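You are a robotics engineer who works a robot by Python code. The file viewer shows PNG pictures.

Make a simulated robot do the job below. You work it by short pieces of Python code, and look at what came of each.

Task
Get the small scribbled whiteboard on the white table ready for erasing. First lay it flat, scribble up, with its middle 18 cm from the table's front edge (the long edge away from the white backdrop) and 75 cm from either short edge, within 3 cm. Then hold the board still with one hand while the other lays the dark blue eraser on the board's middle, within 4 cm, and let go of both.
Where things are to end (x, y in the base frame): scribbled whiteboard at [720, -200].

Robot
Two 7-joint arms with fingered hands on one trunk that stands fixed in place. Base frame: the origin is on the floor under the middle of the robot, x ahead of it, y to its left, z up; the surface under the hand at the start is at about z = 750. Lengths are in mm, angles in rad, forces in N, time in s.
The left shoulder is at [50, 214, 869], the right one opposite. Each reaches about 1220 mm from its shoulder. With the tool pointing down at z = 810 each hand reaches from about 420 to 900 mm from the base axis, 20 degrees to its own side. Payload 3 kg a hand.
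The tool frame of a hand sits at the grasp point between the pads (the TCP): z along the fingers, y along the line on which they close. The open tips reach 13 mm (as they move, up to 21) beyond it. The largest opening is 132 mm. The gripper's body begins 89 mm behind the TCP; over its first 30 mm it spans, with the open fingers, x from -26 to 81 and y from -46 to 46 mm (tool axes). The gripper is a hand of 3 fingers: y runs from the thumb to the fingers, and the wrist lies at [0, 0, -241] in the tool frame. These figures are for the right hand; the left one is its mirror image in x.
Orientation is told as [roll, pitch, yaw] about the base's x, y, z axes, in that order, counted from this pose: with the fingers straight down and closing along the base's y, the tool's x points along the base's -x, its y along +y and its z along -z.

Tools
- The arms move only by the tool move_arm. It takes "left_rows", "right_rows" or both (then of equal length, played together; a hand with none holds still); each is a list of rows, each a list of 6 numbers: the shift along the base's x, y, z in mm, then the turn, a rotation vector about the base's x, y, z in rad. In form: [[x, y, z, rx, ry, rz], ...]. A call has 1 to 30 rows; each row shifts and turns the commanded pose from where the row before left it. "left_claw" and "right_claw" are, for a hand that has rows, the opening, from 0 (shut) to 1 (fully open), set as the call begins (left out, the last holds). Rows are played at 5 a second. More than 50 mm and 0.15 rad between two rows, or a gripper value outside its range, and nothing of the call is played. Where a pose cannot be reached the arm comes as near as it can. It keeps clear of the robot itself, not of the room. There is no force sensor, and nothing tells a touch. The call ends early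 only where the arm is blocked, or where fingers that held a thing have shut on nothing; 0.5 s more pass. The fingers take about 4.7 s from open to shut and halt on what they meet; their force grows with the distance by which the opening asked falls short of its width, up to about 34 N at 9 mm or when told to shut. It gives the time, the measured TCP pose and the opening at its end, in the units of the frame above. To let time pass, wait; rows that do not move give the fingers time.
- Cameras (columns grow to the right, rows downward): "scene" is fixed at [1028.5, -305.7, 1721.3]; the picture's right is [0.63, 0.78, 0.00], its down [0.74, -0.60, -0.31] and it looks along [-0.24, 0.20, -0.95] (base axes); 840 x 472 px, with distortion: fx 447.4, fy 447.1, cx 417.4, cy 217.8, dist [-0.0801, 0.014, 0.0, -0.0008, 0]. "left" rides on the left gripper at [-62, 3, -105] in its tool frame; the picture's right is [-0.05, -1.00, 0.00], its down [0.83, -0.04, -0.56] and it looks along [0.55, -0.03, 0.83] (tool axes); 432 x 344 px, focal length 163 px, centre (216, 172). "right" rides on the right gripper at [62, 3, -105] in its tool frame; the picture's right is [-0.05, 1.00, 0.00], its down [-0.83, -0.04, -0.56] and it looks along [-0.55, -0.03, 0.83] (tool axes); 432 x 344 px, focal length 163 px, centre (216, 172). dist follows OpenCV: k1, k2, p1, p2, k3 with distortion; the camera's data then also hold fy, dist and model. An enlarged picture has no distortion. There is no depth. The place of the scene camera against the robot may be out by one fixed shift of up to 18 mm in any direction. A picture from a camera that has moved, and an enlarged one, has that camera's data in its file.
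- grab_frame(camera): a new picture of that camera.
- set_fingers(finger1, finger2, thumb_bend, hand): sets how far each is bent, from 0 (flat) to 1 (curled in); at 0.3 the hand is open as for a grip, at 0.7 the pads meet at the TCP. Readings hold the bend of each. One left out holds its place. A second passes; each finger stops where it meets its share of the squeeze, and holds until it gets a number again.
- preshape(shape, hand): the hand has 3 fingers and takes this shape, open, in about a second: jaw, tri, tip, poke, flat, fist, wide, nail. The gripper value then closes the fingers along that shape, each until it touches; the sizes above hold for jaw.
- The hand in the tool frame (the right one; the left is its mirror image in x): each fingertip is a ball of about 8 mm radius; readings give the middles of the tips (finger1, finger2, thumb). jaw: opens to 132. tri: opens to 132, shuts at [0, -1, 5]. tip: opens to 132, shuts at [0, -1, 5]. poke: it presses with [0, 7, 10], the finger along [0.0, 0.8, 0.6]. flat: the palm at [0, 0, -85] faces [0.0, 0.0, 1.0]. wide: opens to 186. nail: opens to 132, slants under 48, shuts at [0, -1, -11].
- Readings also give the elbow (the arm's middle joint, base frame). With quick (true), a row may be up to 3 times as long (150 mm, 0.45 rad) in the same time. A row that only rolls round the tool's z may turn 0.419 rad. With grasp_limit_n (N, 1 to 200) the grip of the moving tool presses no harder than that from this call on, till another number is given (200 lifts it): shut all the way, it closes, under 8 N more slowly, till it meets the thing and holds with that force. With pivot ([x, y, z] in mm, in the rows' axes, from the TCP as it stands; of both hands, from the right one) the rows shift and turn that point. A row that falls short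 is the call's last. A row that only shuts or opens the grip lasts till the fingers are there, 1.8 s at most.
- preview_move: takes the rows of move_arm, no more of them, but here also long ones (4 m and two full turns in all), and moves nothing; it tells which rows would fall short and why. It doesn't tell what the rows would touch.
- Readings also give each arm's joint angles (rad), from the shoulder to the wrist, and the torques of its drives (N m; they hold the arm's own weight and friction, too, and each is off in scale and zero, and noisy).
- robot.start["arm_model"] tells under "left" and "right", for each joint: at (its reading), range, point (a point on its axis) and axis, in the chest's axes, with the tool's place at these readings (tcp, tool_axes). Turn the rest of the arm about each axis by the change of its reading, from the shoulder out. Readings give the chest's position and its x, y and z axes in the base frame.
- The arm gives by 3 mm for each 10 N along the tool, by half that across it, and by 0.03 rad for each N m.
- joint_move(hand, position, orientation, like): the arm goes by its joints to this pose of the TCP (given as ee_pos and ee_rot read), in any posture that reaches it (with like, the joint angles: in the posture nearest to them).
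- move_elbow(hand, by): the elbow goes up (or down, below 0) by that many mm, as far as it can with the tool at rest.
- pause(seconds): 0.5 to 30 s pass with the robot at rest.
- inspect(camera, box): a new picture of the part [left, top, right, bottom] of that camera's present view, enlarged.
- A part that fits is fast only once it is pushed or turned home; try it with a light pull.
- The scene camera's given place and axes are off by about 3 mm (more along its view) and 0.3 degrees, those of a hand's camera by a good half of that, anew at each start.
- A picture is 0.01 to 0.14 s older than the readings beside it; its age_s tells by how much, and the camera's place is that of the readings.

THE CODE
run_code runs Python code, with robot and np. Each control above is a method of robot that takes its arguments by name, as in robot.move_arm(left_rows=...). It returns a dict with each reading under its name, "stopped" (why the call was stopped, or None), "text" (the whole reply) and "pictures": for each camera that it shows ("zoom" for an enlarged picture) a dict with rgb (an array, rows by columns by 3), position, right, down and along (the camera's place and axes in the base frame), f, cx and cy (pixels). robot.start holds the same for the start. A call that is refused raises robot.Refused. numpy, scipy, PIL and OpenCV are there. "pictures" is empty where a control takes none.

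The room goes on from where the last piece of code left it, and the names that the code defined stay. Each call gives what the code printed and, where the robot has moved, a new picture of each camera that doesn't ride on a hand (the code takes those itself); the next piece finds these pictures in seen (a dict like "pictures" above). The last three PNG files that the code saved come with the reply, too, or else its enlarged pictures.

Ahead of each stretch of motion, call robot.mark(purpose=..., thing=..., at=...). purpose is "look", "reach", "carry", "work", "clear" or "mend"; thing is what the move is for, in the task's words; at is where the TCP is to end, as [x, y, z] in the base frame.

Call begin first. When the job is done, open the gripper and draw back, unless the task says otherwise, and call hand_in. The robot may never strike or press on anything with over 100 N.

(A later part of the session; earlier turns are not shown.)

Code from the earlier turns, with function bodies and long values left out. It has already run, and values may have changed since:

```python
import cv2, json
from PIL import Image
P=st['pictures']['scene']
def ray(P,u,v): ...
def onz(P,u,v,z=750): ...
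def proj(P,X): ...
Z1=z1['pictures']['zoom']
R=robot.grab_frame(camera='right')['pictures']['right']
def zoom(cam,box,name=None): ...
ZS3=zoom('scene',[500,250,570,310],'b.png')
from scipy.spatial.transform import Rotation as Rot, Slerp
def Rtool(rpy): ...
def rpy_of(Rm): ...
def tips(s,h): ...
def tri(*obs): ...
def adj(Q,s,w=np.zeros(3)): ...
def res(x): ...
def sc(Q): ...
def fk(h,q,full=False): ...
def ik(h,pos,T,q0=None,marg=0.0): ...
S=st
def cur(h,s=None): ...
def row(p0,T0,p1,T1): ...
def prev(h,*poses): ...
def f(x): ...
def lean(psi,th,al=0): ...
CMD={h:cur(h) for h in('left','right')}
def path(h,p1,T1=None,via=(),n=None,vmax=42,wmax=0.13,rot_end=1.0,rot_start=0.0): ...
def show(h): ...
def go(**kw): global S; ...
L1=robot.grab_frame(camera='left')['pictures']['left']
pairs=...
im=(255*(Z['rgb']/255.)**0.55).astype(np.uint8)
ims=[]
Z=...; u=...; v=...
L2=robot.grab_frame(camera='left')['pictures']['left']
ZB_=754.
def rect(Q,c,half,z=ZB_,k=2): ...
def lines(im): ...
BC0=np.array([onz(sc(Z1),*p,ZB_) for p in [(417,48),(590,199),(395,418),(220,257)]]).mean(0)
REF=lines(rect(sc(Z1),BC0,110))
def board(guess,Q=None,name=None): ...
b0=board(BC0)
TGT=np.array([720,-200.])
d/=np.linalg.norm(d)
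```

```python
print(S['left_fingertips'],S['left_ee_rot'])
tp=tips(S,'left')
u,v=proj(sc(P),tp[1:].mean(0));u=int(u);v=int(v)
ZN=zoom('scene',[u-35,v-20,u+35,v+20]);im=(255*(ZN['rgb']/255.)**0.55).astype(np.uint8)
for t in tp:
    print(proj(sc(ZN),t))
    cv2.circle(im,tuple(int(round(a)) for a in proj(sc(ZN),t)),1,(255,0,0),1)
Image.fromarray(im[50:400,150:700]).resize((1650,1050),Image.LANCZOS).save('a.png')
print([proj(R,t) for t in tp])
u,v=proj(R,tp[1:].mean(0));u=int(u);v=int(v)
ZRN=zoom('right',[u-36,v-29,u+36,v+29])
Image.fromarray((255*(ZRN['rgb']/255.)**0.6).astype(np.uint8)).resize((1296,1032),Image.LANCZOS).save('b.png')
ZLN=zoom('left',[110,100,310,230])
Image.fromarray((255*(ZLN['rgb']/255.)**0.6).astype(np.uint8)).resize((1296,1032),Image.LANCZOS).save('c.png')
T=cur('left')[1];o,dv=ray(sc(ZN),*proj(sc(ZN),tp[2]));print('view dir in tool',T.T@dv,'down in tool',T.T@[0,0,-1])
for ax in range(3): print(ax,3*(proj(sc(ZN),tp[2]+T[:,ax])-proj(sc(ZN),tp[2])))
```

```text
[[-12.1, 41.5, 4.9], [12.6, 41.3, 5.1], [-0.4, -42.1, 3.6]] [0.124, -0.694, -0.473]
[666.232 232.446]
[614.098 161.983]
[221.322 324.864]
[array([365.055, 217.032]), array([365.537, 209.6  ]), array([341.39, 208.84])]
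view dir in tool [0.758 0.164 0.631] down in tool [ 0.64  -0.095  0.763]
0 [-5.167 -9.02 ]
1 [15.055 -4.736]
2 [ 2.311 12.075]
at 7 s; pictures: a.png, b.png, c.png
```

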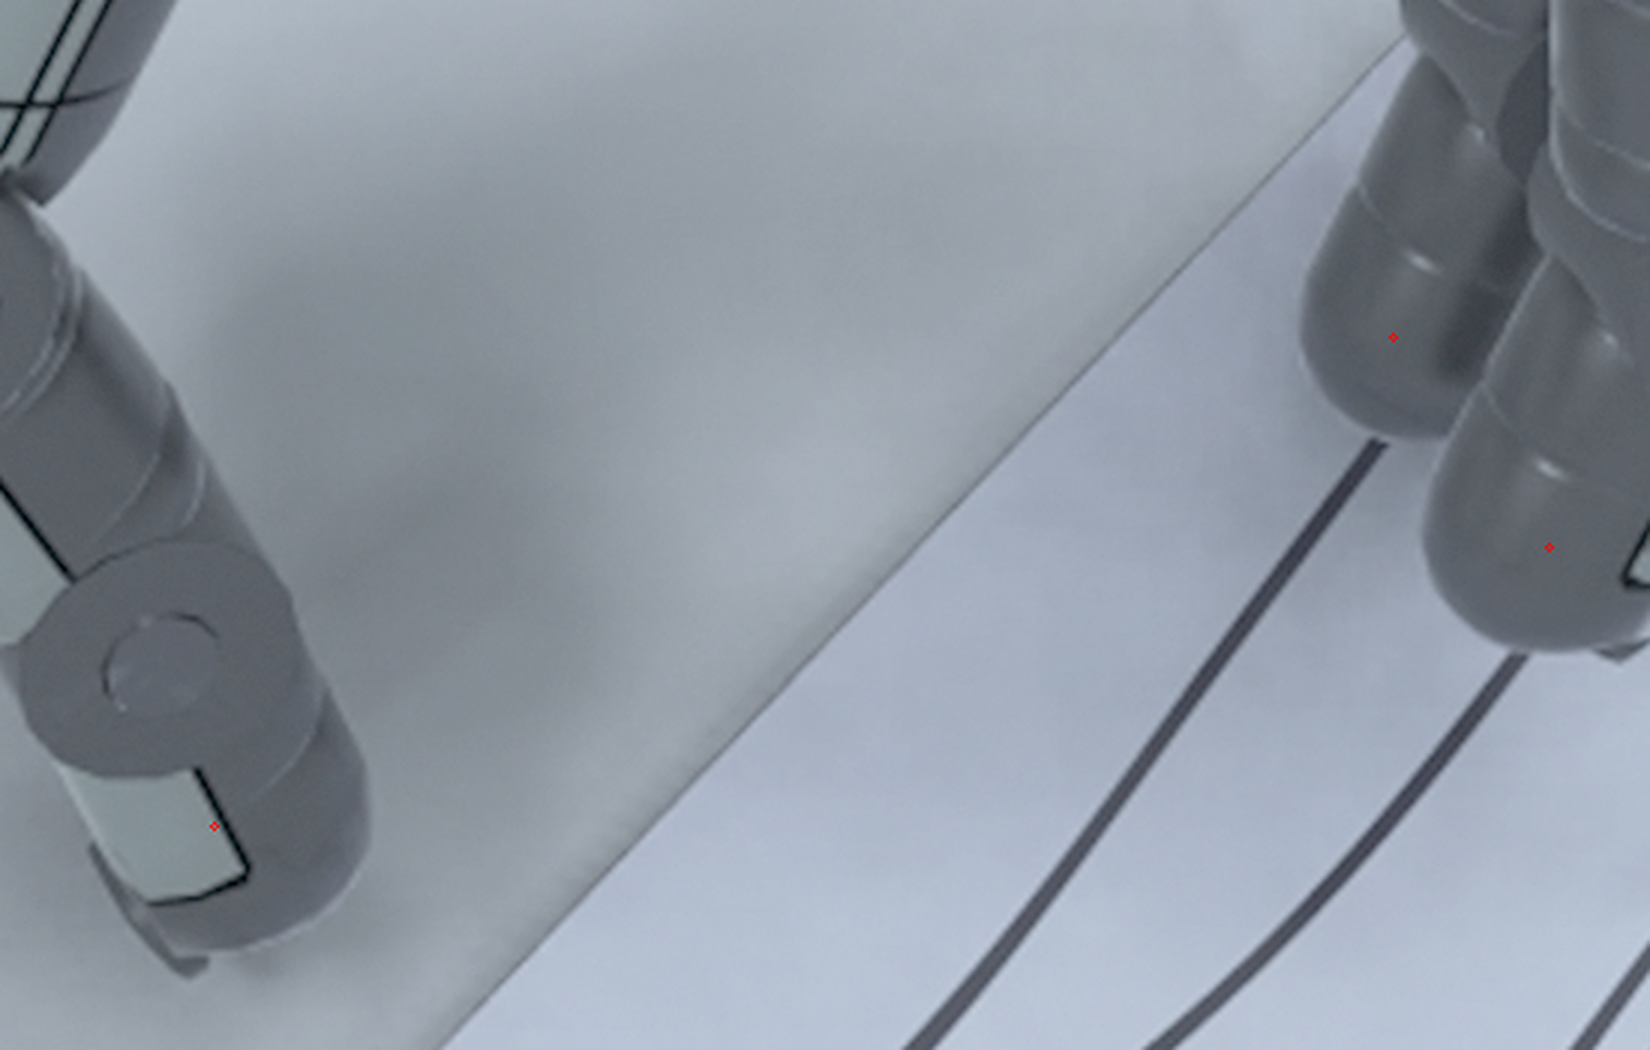

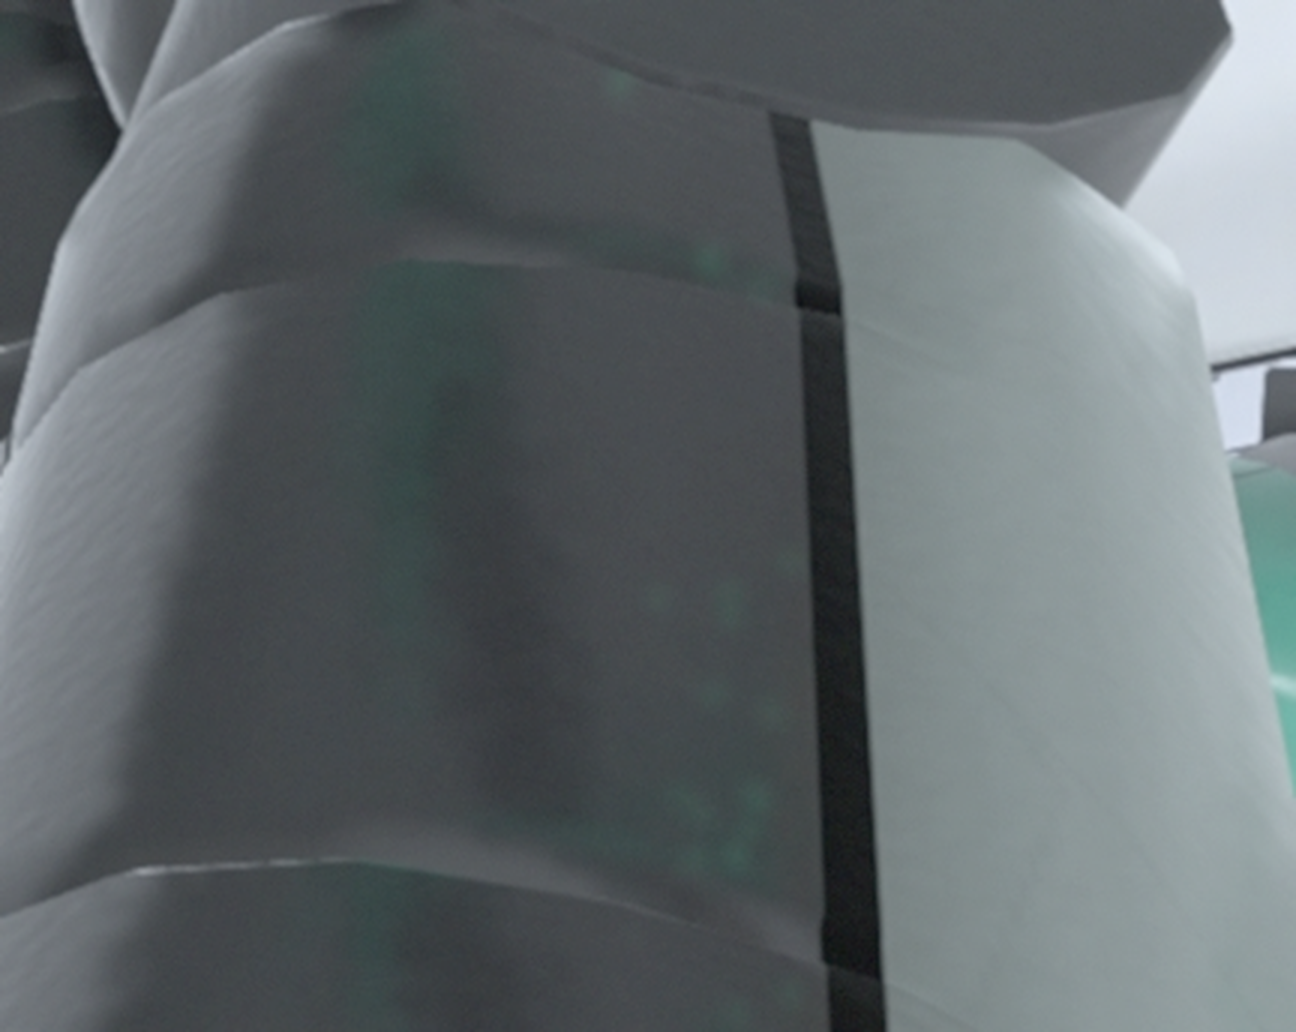

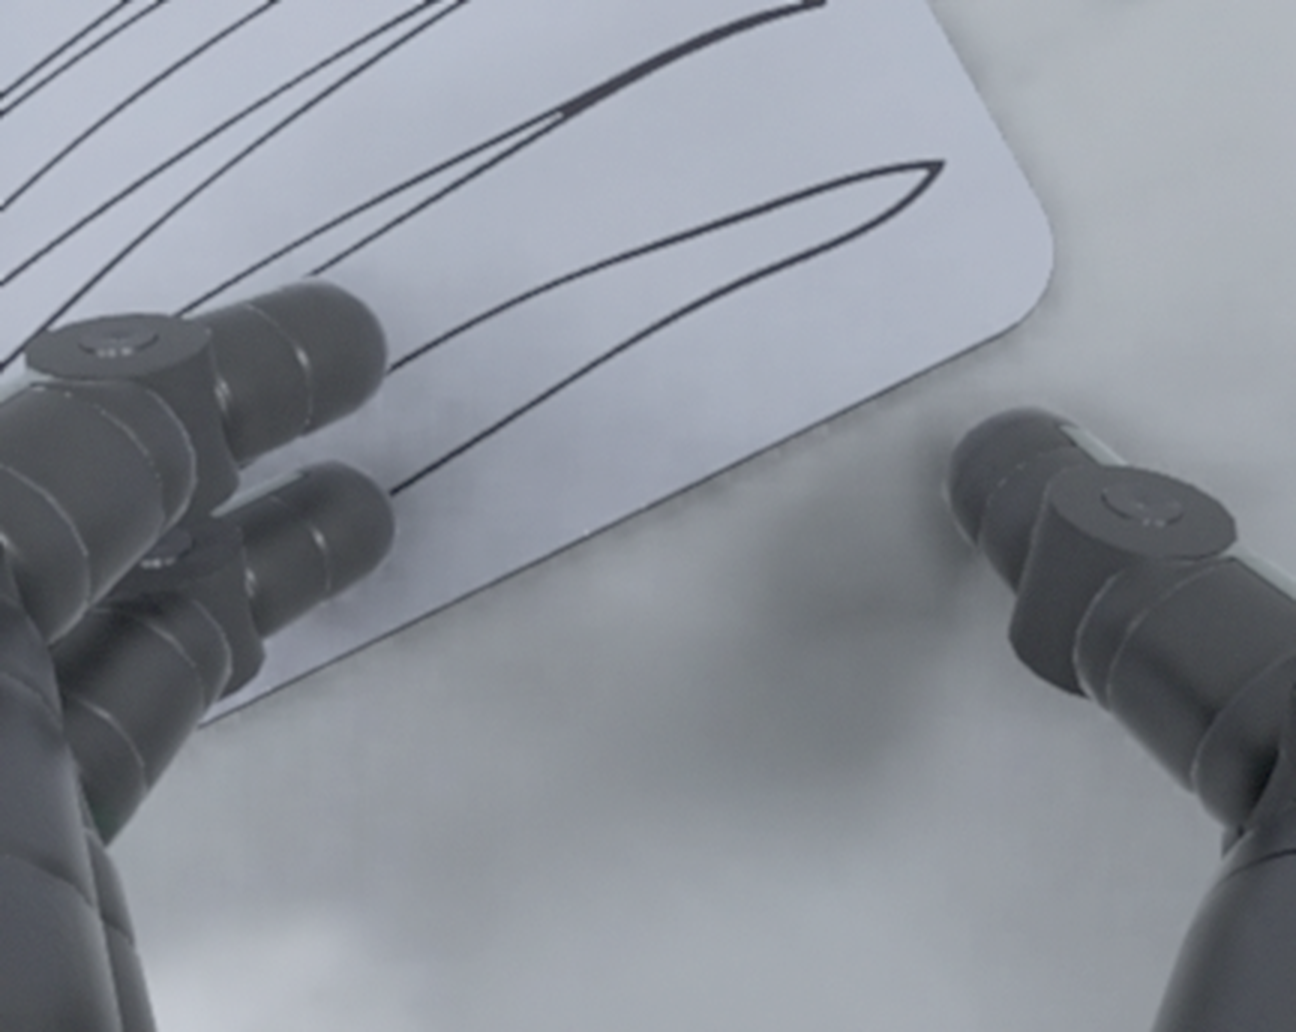

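```python
L3=robot.grab_frame(camera='left')['pictures']['left']
def gray(im):
    g=cv2.cvtColor(im,cv2.COLOR_RGB2GRAY);return g
def fitz(Q,c=BC0):
    im=rect(Q,c,110);g=gray(im)
    m=cv2.morphologyEx(g,cv2.MORPH_CLOSE,np.ones((11,11),np.uint8))>np.median(g)*0.68
    m=cv2.erode(m.astype(np.uint8),np.ones((21,21),np.uint8))
    I=lines(im)*m;W=np.eye(2,3,dtype='f4')
    for sg in (8,4,2):
        cc,W=cv2.findTransformECC(cv2.GaussianBlur(REF,(0,0),sg),cv2.GaussianBlur(I,(0,0),sg),W,cv2.MOTION_AFFINE,(3,200,1e-6),m,1)
    s=np.sqrt(np.linalg.det(W[:,:2]));h=Q['position'][2]-ZB_
    return dict(cc=round(cc,2),cam_z=Q['position'][2],height=h/s,board_z=Q['position'][2]-h/s,shift=(W@[219.5,219.5,1]-219.5)[::-1]/2)
for Q in (L1,L2,L3):print(fitz(Q))
```

```text
{'cc': 0.93, 'cam_z': np.float64(923.1), 'height': np.float64(170.2947785492825), 'board_z': np.float64(752.8052214507175), 'shift': array([4.592, 1.651])}
{'cc': 0.93, 'cam_z': np.float64(889.8), 'height': np.float64(137.77016102269678), 'board_z': np.float64(752.0298389773031), 'shift': array([5.033, 0.17 ])}
{'cc': 0.94, 'cam_z': np.float64(889.7), 'height': np.float64(137.562410514756), 'board_z': np.float64(752.137589485244), 'shift': array([3.471, 0.508])}
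at 7 s; pictures: none, as the robot has not moved
```

```python
TL=lean(-0.13,0.73,-0.087)
MID=np.array([6,0,4.7])
pL=np.array([1025,83,761.2])-TL@MID
p0=CMD['left'][0]
rows=path('left',pL+[0,0,5],TL,via=[p0+[3,3,18],pL+[-3,-3,18]],n=10)
TL2=Rot.from_euler('z',-0.175).as_matrix()@TL
pv=prev('left',(pL+[0,0,10],TL),(pL-[0,0,6],TL),(pL+[-329,-282,-6],TL2));print(pL,pv['text'])
assert 'every row' in pv['text']
robot.mark(purpose='mend',thing='scribbled whiteboard',at=pL.tolist())
go(left_rows=rows,left_claw=0.95)
print(S['left_fingertips'])
L4=robot.grab_frame(camera='left')['pictures']['left'];print(fitz(L4))
Image.fromarray(L4['rgb']).resize((1296,1032),Image.LANCZOS).save('l.png')
tp=tips(S,'left');ims=[]
for t in (tp[2],tp[1]):
    u,v=proj(sc(P),t);u=int(u);v=int(v)
    ZN=zoom('scene',[u-35,v-20,u+35,v+20]);ims.append((255*(ZN['rgb']/255.)**0.55).astype(np.uint8)[80:380,290:560])
    T=cur('left')[1];print([3*(proj(sc(ZN),t+T[:,ax])-proj(sc(ZN),t)) for ax in range(3)])
Image.fromarray(np.hstack(ims)).resize((1620,900),Image.LANCZOS).save('a.png')
```

```text
[1026.241   82.312  768.688] every row is in reach
left fingertips at the last pose, as now bent (base frame): [[724.0, -164.0, 769.0], [708.0, -156.0, 753.0], [686.0, -238.0, 757.0]]
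t 9.4 stopped None left [1025.3   82.8  772.5] err [-0.941  0.488 -1.188] rot err [-0.003  0.     0.   ] w 125.1
 tips [[1050.9, 150.3, 780.8], [1034.2, 153.1, 764.7], [1014.5, 12.9, 765.8]] 
 q [-0.155, 0.506, 0.016, 0.065, 0.009, 0.213, 1.473] tau [1.07, -36.16, 1.39, -7.95, -0.1, -0.35, -0.12]
[[-11.9, 71.5, 4.8], [11.4, 70.2, 5.5], [-0.3, -70.9, 4.0]]
{'cc': 0.94, 'cam_z': np.float64(893.2), 'height': np.float64(140.05368454433938), 'board_z': np.float64(753.1463154556607), 'shift': array([4.066, 1.415])}
[array([-8.285, -8.222]), array([13.652, -7.499]), array([ 3.503, 11.434])]
[array([-9.519, -7.058]), array([13.083, -7.175]), array([ 2.463, 11.672])]
at 9 s; pictures: scene, l.png, a.png
```

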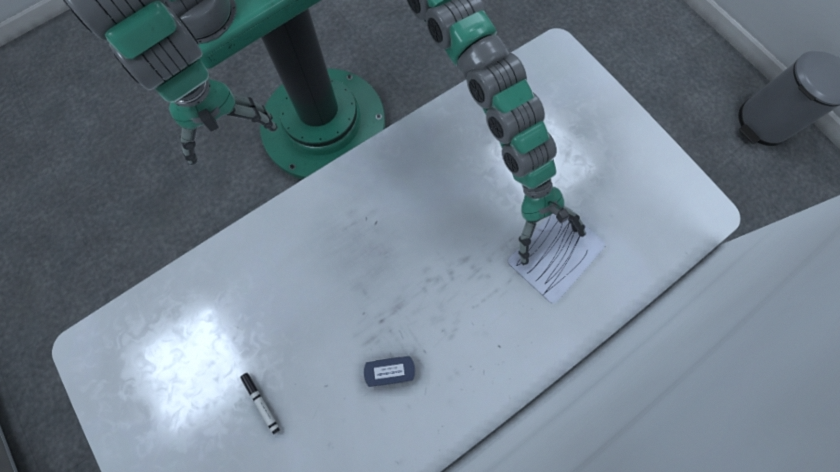

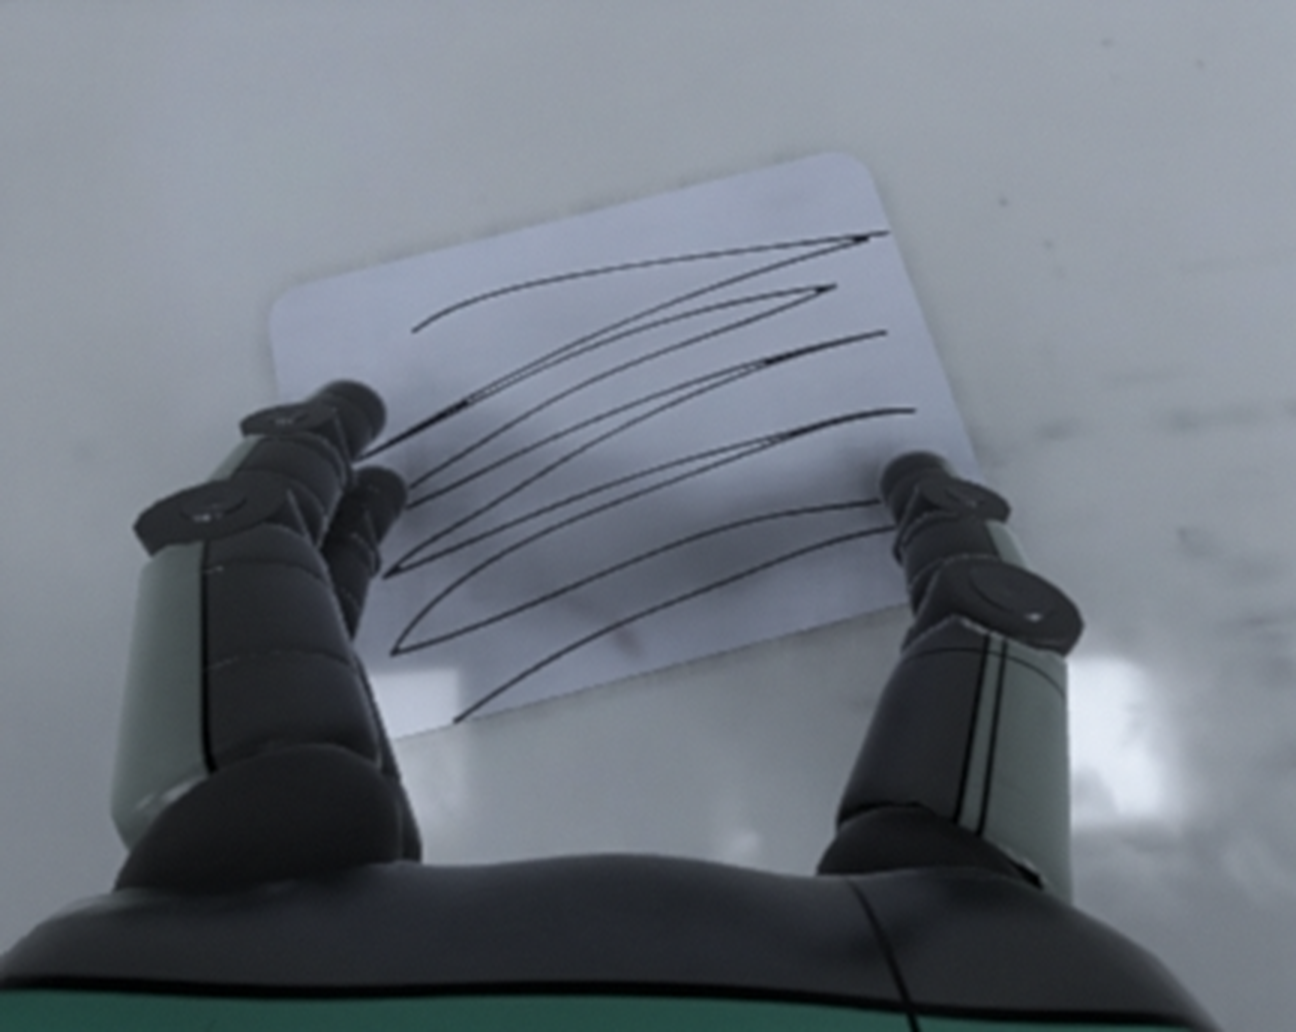

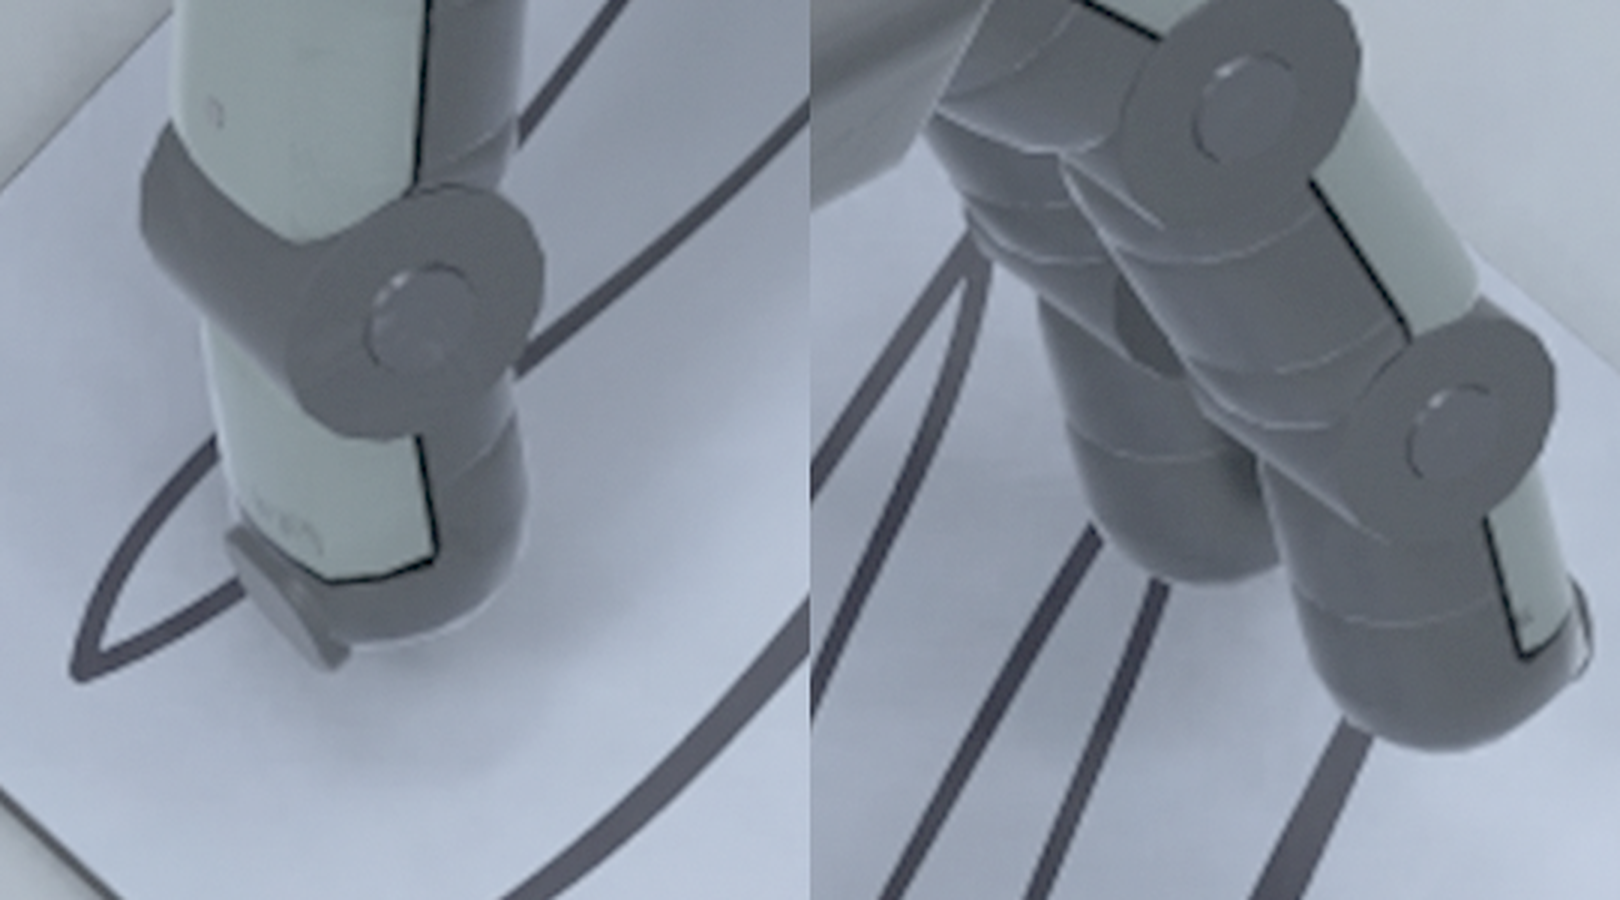

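```python
robot.mark(purpose='reach',thing='scribbled whiteboard',at=(CMD['left'][0]+[0,0,-6.2]).tolist())
go(left_rows=[[0,0,-1.5,0,0,0],[0,0,-1.7,0,0,0],[0,0,-1.7,0,0,0],[0,0,-1.3,0,0,0]],left_claw=1.0)
print(S['left_fingertips'])
L5=robot.grab_frame(camera='left')['pictures']['left'];print(fitz(L5))
```

```text
t 10.2 stopped None left [1026.6   82.2  769.6] err [ 0.359 -0.112  2.112] rot err [-0.005 -0.001 -0.002] w 131.8
 tips [[1053.8, 151.1, 778.4], [1035.4, 156.7, 761.3], [1014.6, 9.2, 763.0]] 
 q [-0.155, 0.51, 0.016, 0.061, 0.01, 0.213, 1.473] tau [1.22, -28.16, 0.33, -3.1, -0.24, 0.48, -0.25]
[[-13.1, 73.3, 5.2], [12.7, 74.2, 5.2], [-0.1, -74.2, 3.6]]
{'cc': 0.93, 'cam_z': np.float64(887.3), 'height': np.float64(135.72107357633544), 'board_z': np.float64(751.5789264236645), 'shift': array([4.271, 3.173])}
at 10 s; pictures: scene
```

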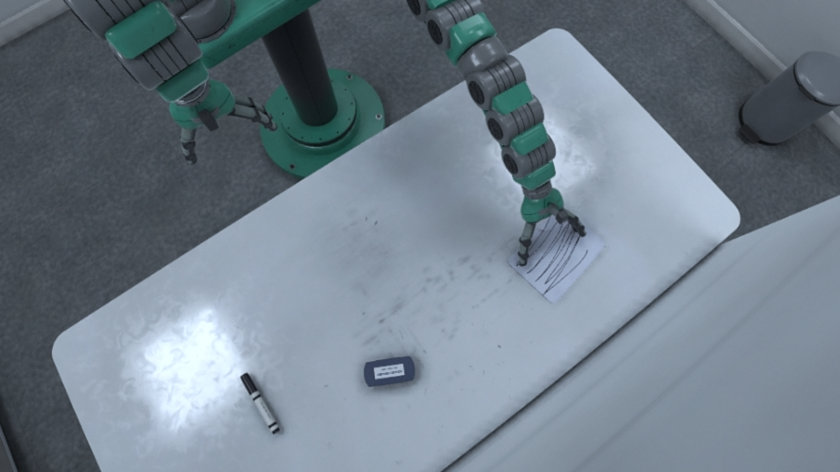

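```python
robot.mark(purpose='carry',thing='scribbled whiteboard',at=[698,-200,767])
go(left_rows=[[d[0]*s,d[1]*s,dz,0,0,0] for s,dz in((1.5,-0.5),(4,0),(6,0),(6,0),(2.5,0))])
print(board(b0[0]+20*d,name='a.png'),b0[0]+20*d)
```

```text
t 11.7 stopped None left [1011.7   69.1  768.5] err [ 0.52  -0.053  1.512] rot err [-0.007 -0.002 -0.001] w 131.3
 tips [[1038.9, 138.1, 777.1], [1020.4, 143.6, 760.0], [999.3, -6.2, 761.4]] 
 q [-0.183, 0.485, 0.021, 0.103, -0.01, 0.182, 1.503] tau [1.28, -28.12, 0.4, -1.5, -0.12, 0.38, -0.26]
(array([1046.768,   85.828]), np.float64(0.0), 0.87) [1032.268   72.828]
at 12 s; pictures: scene, a.png
```

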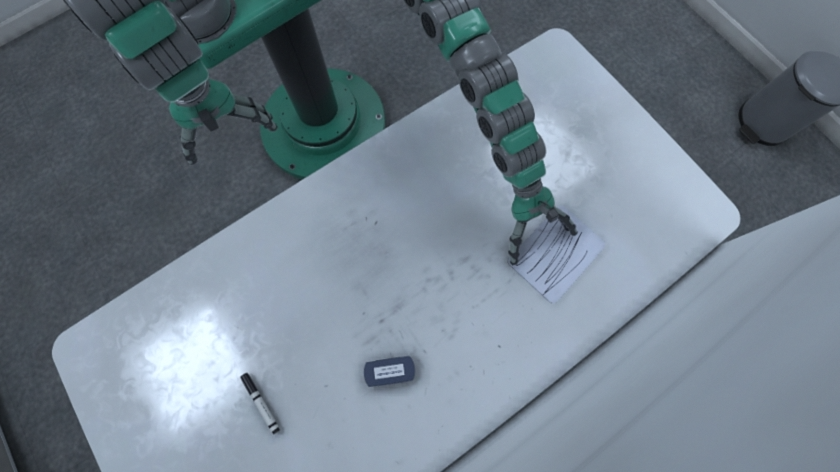

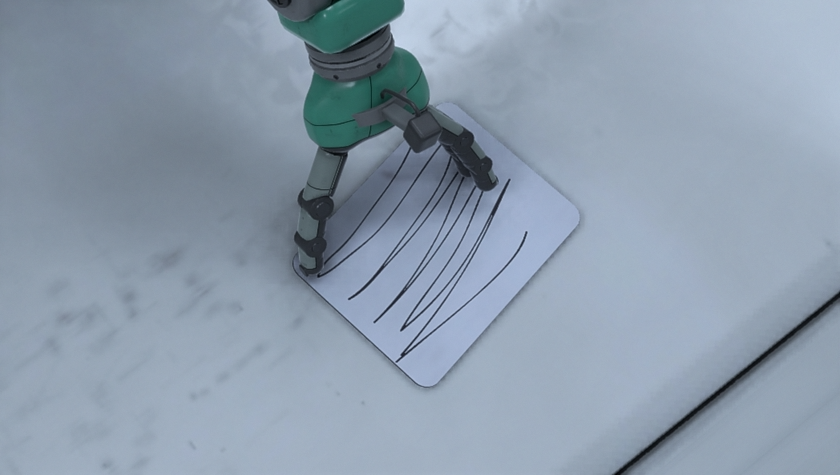

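```python
print(fitz(robot.grab_frame(camera='left')['pictures']['left']))
robot.mark(purpose='mend',thing='scribbled whiteboard',at=(CMD['left'][0]+[-8,-3,-3]).tolist())
go(left_rows=[[0,0,-1.5,0,0,0],[0,0,-1.5,0,0,0],[-1.5,-.5,0,0,0,0],[-3.5,-1.3,0,0,0,0],[-3,-1.2,0,0,0,0]])
print(S['left_fingertips'])
print(board(b0[0],name='a.png'),b0[0]+[-8,-3])
```

```text
{'cc': 0.93, 'cam_z': np.float64(887.3), 'height': np.float64(135.3548058489614), 'board_z': np.float64(751.9451941510385), 'shift': array([3.632, 1.352])}
t 13.1 stopped None left [1003.6   66.5  767.1] err [0.42  0.347 3.112] rot err [-0.008 -0.003  0.001] w 131.9
 tips [[1030.6, 135.6, 775.7], [1012.4, 144.1, 761.0], [991.3, -8.8, 760.1]] 
 q [-0.194, 0.473, 0.026, 0.126, -0.021, 0.162, 1.513] tau [-0.3, 2.76, 0.07, 22.55, -0.13, 4.7, -0.22]
[[-13.1, 73.3, 5.2], [11.4, 77.4, 3.3], [0.3, -76.5, 4.0]]
(array([1046.329,   85.987]), np.float64(0.0), 0.9) [1039.329   82.987]
at 13 s; pictures: scene, a.png
```

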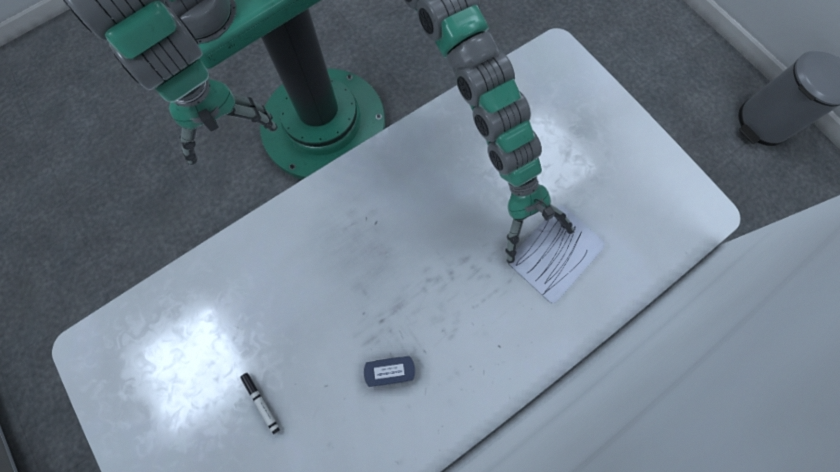

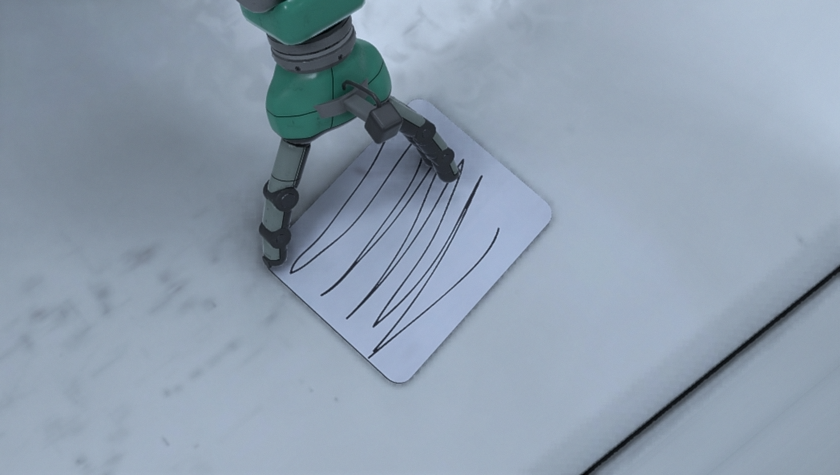

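```python
u,v=proj(R,[972,150,752]);print(u,v);u=int(u);v=int(v)
ZE=zoom('right',[min(u-36,432-72),v-29,min(u+36,432),v+29])
Image.fromarray((255*(ZE['rgb']/255.)**0.7).astype(np.uint8)).resize((1296,1032),Image.LANCZOS).save('a.png')
print('px per mm height (x3)',3*(proj(ZE,[972,150,752])-proj(ZE,[972,150,751])))
im=rect(sc(Z1),BC0,115,z=752.5,k=4);Image.fromarray(im).save('b.png')
# profile across the right short edge in the first close view
Q=sc(ZS3);im=rect(Q,[1055,-10],20,z=752.5,k=20);Image.fromarray(im).save('c.png')
g=cv2.warpAffine(gray(im),cv2.getRotationMatrix2D((400,400),-6,1),(800,800))[200:600].mean(0)
print(g[340:460].round())
print(ray(Q,*proj(Q,[1055,-10,752]))[1])
```

```text
387.0345525940351 200.66360555636012
px per mm height (x3) [4.681 3.772]
[133. 132. 131. 130. 128. 127. 126. 125. 124. 123. 122. 121. 120. 120.
 119. 119. 118. 118. 117. 115. 114. 111. 108. 103.  98.  93.  86.  80.
  73.  66.  59.  53.  48.  44.  42.  40.  41.  43.  48.  54.  61.  70.
  80.  91. 102. 113. 124. 134. 144. 152. 159. 165. 170. 173. 175. 176.
 176. 176. 176. 175. 175. 174. 174. 173. 173. 173. 173. 173. 173. 173.
 173. 173. 173. 173. 173. 173. 173. 173. 173. 173. 173. 173. 173. 173.
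 173. 173. 173. 173. 173. 173. 173. 173. 173. 173. 173. 173. 173. 173.
 173. 173. 173. 173. 173. 173. 173. 173. 173. 173. 173. 173. 173. 173.
 173. 173. 173. 173. 173. 173. 173. 173.]
[ 0.024  0.291 -0.957]
at 13 s; pictures: a.png, b.png, c.png
```

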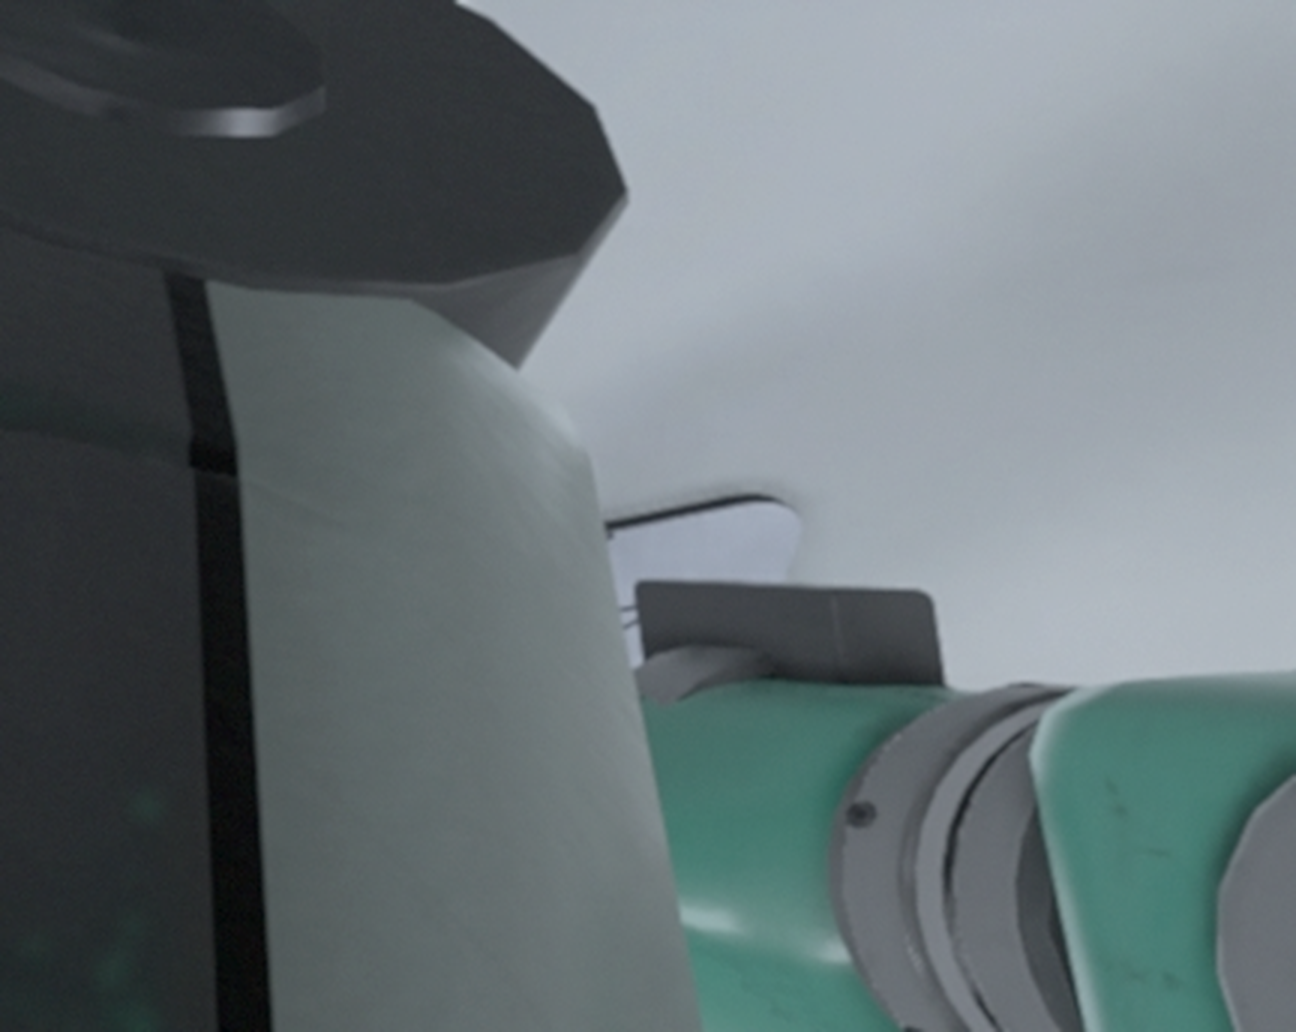

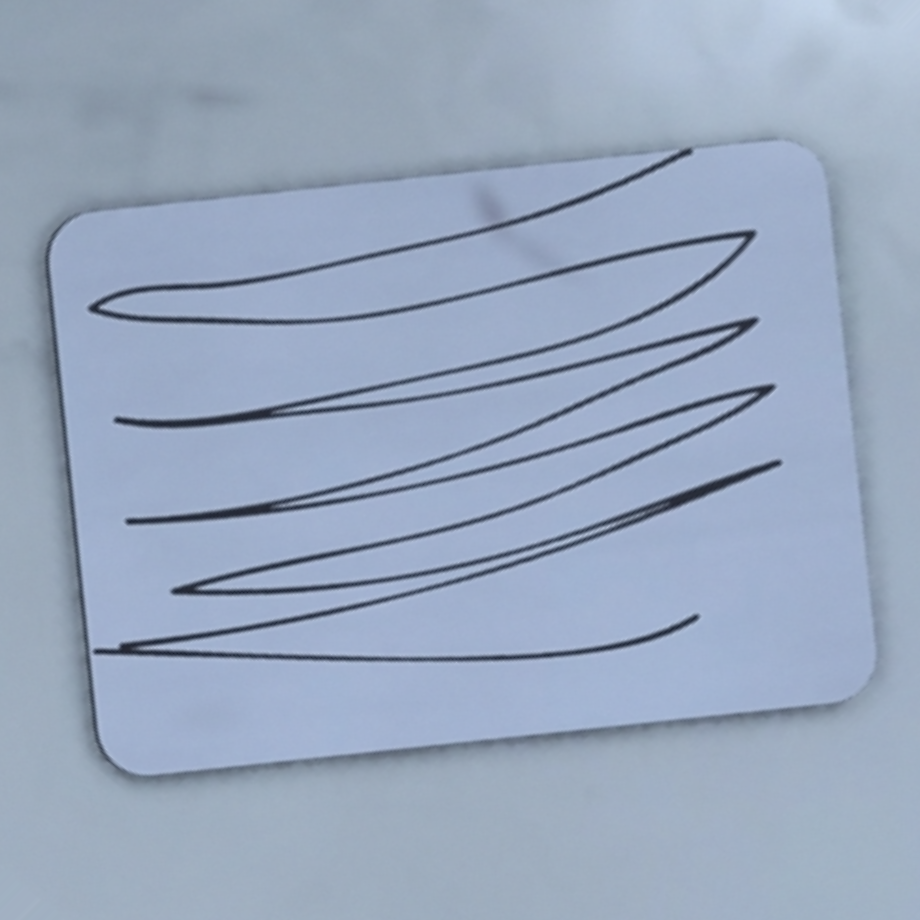

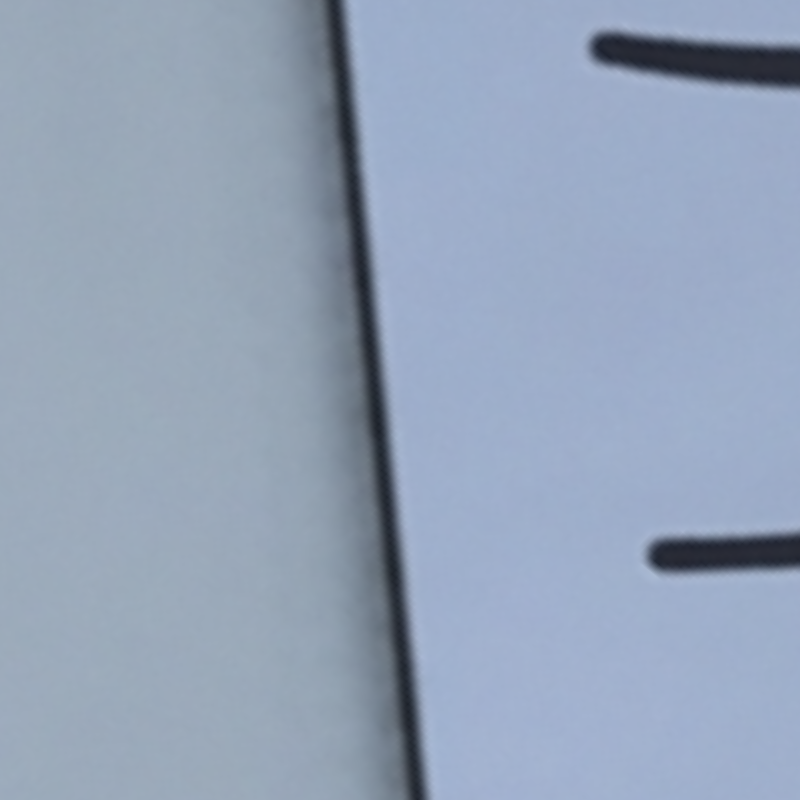

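```python
import itertools,time
def sim(cases,dist=None):
    # each case: mu_t, mu_p, W, ball starts (board frame, 2x2), aimed heights (2), yaw change, share of the way used for the yaw
    n=len(cases);G=lambda k:np.array([c[k] for c in cases],float)
    mt,mp,W,B0,H,dth,sh=G('mt'),G('mp'),G('W'),G('B'),G('H'),G('dth'),G('sh')
    rad=np.array([8.2,9.]);th=2.5;hx,hy=70.5,97.5
    pos=np.zeros((n,2));ang=np.full(n,0.1);vel=np.zeros((n,2));om=np.zeros(n)
    def rot(a,v):
        c,s=np.cos(a)[:,None],np.sin(a)[:,None];return np.stack([c*v[...,0]-s*v[...,1],s*v[...,0]+c*v[...,1]],-1)
    b=np.concatenate([rot(ang,B0),np.full((n,2,1),12.)],-1);bv=np.zeros_like(b)
    cor=np.array([[1,1],[1,-1],[-1,1],[-1,-1.]])*[hx,hy];corn=np.broadcast_to(cor,(n,4,2))
    ft=np.zeros((n,4,2));fb=np.zeros((n,2,3));fg=np.zeros((n,2,2))
    dt=5e-4;m=1e-4;I=m*120**2;mb=5e-5;k=20.;D=np.array([-327,-286.]);N=12000;ks=np.array([2.2,1.3,1.6])
    for i in range(N+500):
        s=max(0,(i-500)/N)
        tg=np.concatenate([D*s+rot(0.1+dth*np.clip(s/sh,0,1),B0),(H+max(0,1-i/300)*5)[...,None]],-1)
        l=rot(-ang,b[...,:2]-pos[:,None]);cl=np.clip(l,[-hx,-hy],[hx,hy]);r=rot(ang,cl)
        dv=np.concatenate([b[...,:2]-pos[:,None]-r,b[...,2:]-th],-1);ds=np.linalg.norm(dv,axis=-1);nn=dv/ds[...,None]
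        Nn=k*np.maximum(rad-ds,0);rv=bv.copy();rv[...,0]-=vel[:,None,0]-om[:,None]*r[...,1];rv[...,1]-=vel[:,None,1]+om[:,None]*r[...,0]
        fb-=k*rv*dt;fb-=nn*(fb*nn).sum(-1)[...,None];fb*=np.minimum(1,mp[:,None]*Nn/(np.linalg.norm(fb,axis=-1)+1e-9))[...,None]
        Fb=nn*Nn[...,None]+fb
        Ng=k*np.maximum(rad-b[...,2],0);fg-=k*bv[...,:2]*dt;fg*=np.minimum(1,mp[:,None]*Ng/(np.linalg.norm(fg,axis=-1)+1e-9))[...,None]
        v0=np.r_[D/(N*dt)*(s>0),0]
        F=ks*(tg-b)-0.04*(bv-v0)+Fb+np.concatenate([fg,Ng[...,None]],-1)
        wts=(1+cl[:,:,None,0]/cor[:,0])*(1+cl[:,:,None,1]/cor[:,1])/4
        Nc=np.maximum(W[:,None]/4+(wts*Fb[...,2:]).sum(1),0)
        rc=rot(ang,corn);vc=vel[:,None]+om[:,None,None]*np.stack([-rc[...,1],rc[...,0]],-1)
        ft-=k/2*vc*dt;ft*=np.minimum(1,mt[:,None]*Nc/(np.linalg.norm(ft,axis=-1)+1e-9))[...,None]
        Fx=ft.sum(1)-Fb[...,:2].sum(1);M=(rc[...,0]*ft[...,1]-rc[...,1]*ft[...,0]).sum(1)-(r[...,0]*Fb[...,1]-r[...,1]*Fb[...,0]).sum(1)
        vel+=(Fx-0.003*vel)/m*dt;om+=(M-0.003*120**2*om)/I*dt;pos+=vel*dt;ang+=om*dt;bv+=F/mb*dt;b+=bv*dt
    return pos-D,np.degrees(ang-0.1),l
fr=[(1,1,.8),(1,.8,.8),(.8,.7,1.5),(1.2,.8,.8),(1,.6,.8),(.7,.45,.8)]
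opts={}
for nf,nt in ((0,-35),(30,-20),(45,-20),(45,20)):
  for pf,pt in ((3,1),(3,2.5),(1.5,1)):
    for dth,sh in ((-.17,1),(-.5,.3)):
        opts['hook',nf,nt,pf,pt,dth]=dict(B=[[nf,104],[nt,104-np.sqrt(149.5**2-(nf-nt)**2)]],H=[8.2-pf,11.5-pt],dth=dth,sh=sh)
for nf in (0,45):opts['single',nf]=dict(B=[[nf,104],[0,0]],H=[6.2,30],dth=0,sh=1)
for p in (2,4):
  for dth,sh in ((-.17,1),(-.5,.3)):opts['wide',p,dth]=dict(B=[[0,101.5],[0,-101.9]],H=[9.6-p,10.3-p],dth=dth,sh=sh)
cases=[dict(o,mt=a,mp=b_,W=w) for o in opts.values() for a,b_,w in fr]
t0=time.time();e,a,l=sim(cases);print(time.time()-t0)
for i,k_ in enumerate(opts):print(k_,np.linalg.norm(e,axis=1)[6*i:6*i+6].round(),a[6*i:6*i+6].round())
```

```text
3.794421672821045
('hook', 0, -35, 3, 1, -0.17) [ 11. 219. 294. 356. 414. 346.] [-6. 26. 26.  5.  1. 16.]
('hook', 0, -35, 3, 1, -0.5) [ 18. 245. 300. 290. 312. 315.] [-21.  24.  24.  22.  19.  18.]
('hook', 0, -35, 3, 2.5, -0.17) [  6.  12.  15. 378. 433. 384.] [-9. -6. -5.  2.  0.  0.]
('hook', 0, -35, 3, 2.5, -0.5) [ 10.  17.  19.  26. 272. 233.] [-26. -22. -21. -17.  17.  14.]
('hook', 0, -35, 1.5, 1, -0.17) [ 10. 219. 295. 410. 431. 403.] [-6. 26. 26.  2.  0.  1.]
('hook', 0, -35, 1.5, 1, -0.5) [ 18. 240. 298. 319. 335. 314.] [-21.  24.  24.   9.   8.  18.]
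('hook', 30, -20, 3, 1, -0.17) [  6.  13. 110. 313. 413. 278.] [-9. -5. 21.  3.  0. 17.]
('hook', 30, -20, 3, 1, -0.5) [ 9. 16. 22. 22. 27. 27.] [-26. -22. -19. -18. -16. -17.]
('hook', 30, -20, 3, 2.5, -0.17) [  6.   8.   8. 409. 433. 365.] [-9. -8. -9.  1. -0. -2.]
('hook', 30, -20, 3, 2.5, -0.5) [ 7. 10. 10. 15. 19. 16.] [-28. -26. -26. -23. -21. -22.]
('hook', 30, -20, 1.5, 1, -0.17) [  5.  12. 217. 414. 431. 400.] [-9. -5.  6.  1.  0. -0.]
('hook', 30, -20, 1.5, 1, -0.5) [ 8. 15. 22. 22. 27. 27.] [-26. -22. -19. -18. -16. -17.]
('hook', 45, -20, 3, 1, -0.17) [  6.   7.  10.  15. 412. 222.] [-9. -9. -7. -6. -0. 17.]
('hook', 45, -20, 3, 1, -0.5) [ 7.  9. 13. 13. 17. 16.] [-27. -26. -24. -24. -22. -22.]
('hook', 45, -20, 3, 2.5, -0.17) [  5.   7.   7. 415. 432. 229.] [-9. -9. -9.  0. -0. -8.]
('hook', 45, -20, 3, 2.5, -0.5) [ 6.  8.  8. 11. 12. 10.] [-28. -27. -27. -26. -25. -26.]
('hook', 45, -20, 1.5, 1, -0.17) [  4.   6.   9. 417. 431. 396.] [-9. -9. -7.  0. -0. -1.]
('hook', 45, -20, 1.5, 1, -0.5) [ 6.  9. 12. 13. 17. 16.] [-28. -26. -24. -24. -22. -22.]
('hook', 45, 20, 3, 1, -0.17) [  7.  38. 117. 330. 411. 241.] [-8.  7. 20.  5.  1. 17.]
('hook', 45, 20, 3, 1, -0.5) [10. 18. 23. 26. 31. 33.] [-26. -20. -18. -16. -14. -16.]
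('hook', 45, 20, 3, 2.5, -0.17) [  6.  10.  10. 329. 432. 376.] [-9. -7. -7.  4.  0.  0.]
('hook', 45, 20, 3, 2.5, -0.5) [ 7. 12. 11. 19. 24. 21.] [-27. -24. -25. -20. -18. -19.]
('hook', 45, 20, 1.5, 1, -0.17) [  5.  44. 243. 405. 430. 399.] [-9.  8.  8.  2.  0.  1.]
('hook', 45, 20, 1.5, 1, -0.5) [  9.  18.  23.  26. 219.  33.] [-26. -21. -18. -16. -14. -16.]
('single', 0) [365. 368. 372. 381. 380. 389.] [28. 24. 24. 13. 18. 16.]
('single', 45) [318. 325. 333. 381. 340. 355.] [31. 27. 26.  7. 21. 19.]
('wide', 2, -0.17) [ 13. 428. 431. 434. 434. 433.] [-3.  1.  1. -0. -0.  0.]
('wide', 2, -0.5) [ 18. 228. 394. 434. 434. 420.] [-20. -18.  -1.   0.  -0.   1.]
('wide', 4, -0.17) [ 15.  20.  20. 434. 434. 379.] [-3. -1. -0. -0. -0.  4.]
('wide', 4, -0.5) [ 21.  24.  24. 322. 434. 245.] [-19. -17. -17. -14.  -0. -19.]
at 13 s; pictures: none, as the robot has not moved
```

```python
bcen=np.array([1048.5,87]);nb=np.array([np.cos(.1),np.sin(.1)]);ub=np.array([-nb[1],nb[0]])
F2=np.array([12,74.2,5.]);TH=np.array([0,-75,4.])
TL=lean(-0.29,0.83,-0.052)
f2=np.r_[bcen+31*nb+109*ub,755.3]
pL=f2-TL@F2;thb=pL+TL@TH
print(pL,thb,(thb[:2]-bcen)@nb,(thb[:2]-bcen)@ub)
p0=CMD['left'][0]
rows=path('left',pL+[0,0,5],TL,via=[p0+[0,0,22],p0+[5,5,26],pL+[0,0,26]],n=9)+[[0,0,-2.8,0,0,0],[0,0,-2.2,0,0,0]]
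pv=robot.preview_move(left_rows=rows+[[-80,-100,0,0,0,-.45],[-215,-195,0,0,0,0]]);print(pv['text'])
assert 'every row' in pv['text']
robot.mark(purpose='mend',thing='scribbled whiteboard',at=pL.tolist())
go(left_rows=rows)
print(S['left_fingertips'])
print(board(b0[0],name='a.png'))
L6=robot.grab_frame(camera='left')['pictures']['left'];print(fitz(L6))
Image.fromarray(L6['rgb']).resize((1296,1032),Image.LANCZOS).save('l.png')
```

```text
[1048.816  126.434  764.672] [1027.706   54.571  759.095] -23.92742920415103 -30.19127750326689
every row is in reach
left fingertips at the last pose, as now bent (base frame): [[814.0, -124.0, 773.0], [804.0, -110.0, 756.0], [703.0, -225.0, 759.0]]
t 15.7 stopped None left [1048.4  127.   766.8] err [-0.416  0.566  2.128] rot err [-0.006  0.002 -0.006] w 131.9
 tips [[1084.2, 192.0, 775.3], [1068.1, 198.4, 757.2], [1026.1, 53.9, 761.4]] 
 q [0.12, 0.539, -0.099, 0.031, 0.278, 0.199, 1.14] tau [1.88, -12.24, 0.92, 10.08, -0.17, 2.36, -0.21]
[[-13.1, 73.3, 5.2], [12.0, 73.6, 4.7], [0.3, -76.5, 4.0]]
(array([1046.329,   85.487]), np.float64(0.0), 0.9)
{'cc': 0.93, 'cam_z': np.float64(882.5), 'height': np.float64(130.02124525878324), 'board_z': np.float64(752.4787547412168), 'shift': array([3.486, 1.696])}
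at 16 s; pictures: scene, a.png, l.png
```

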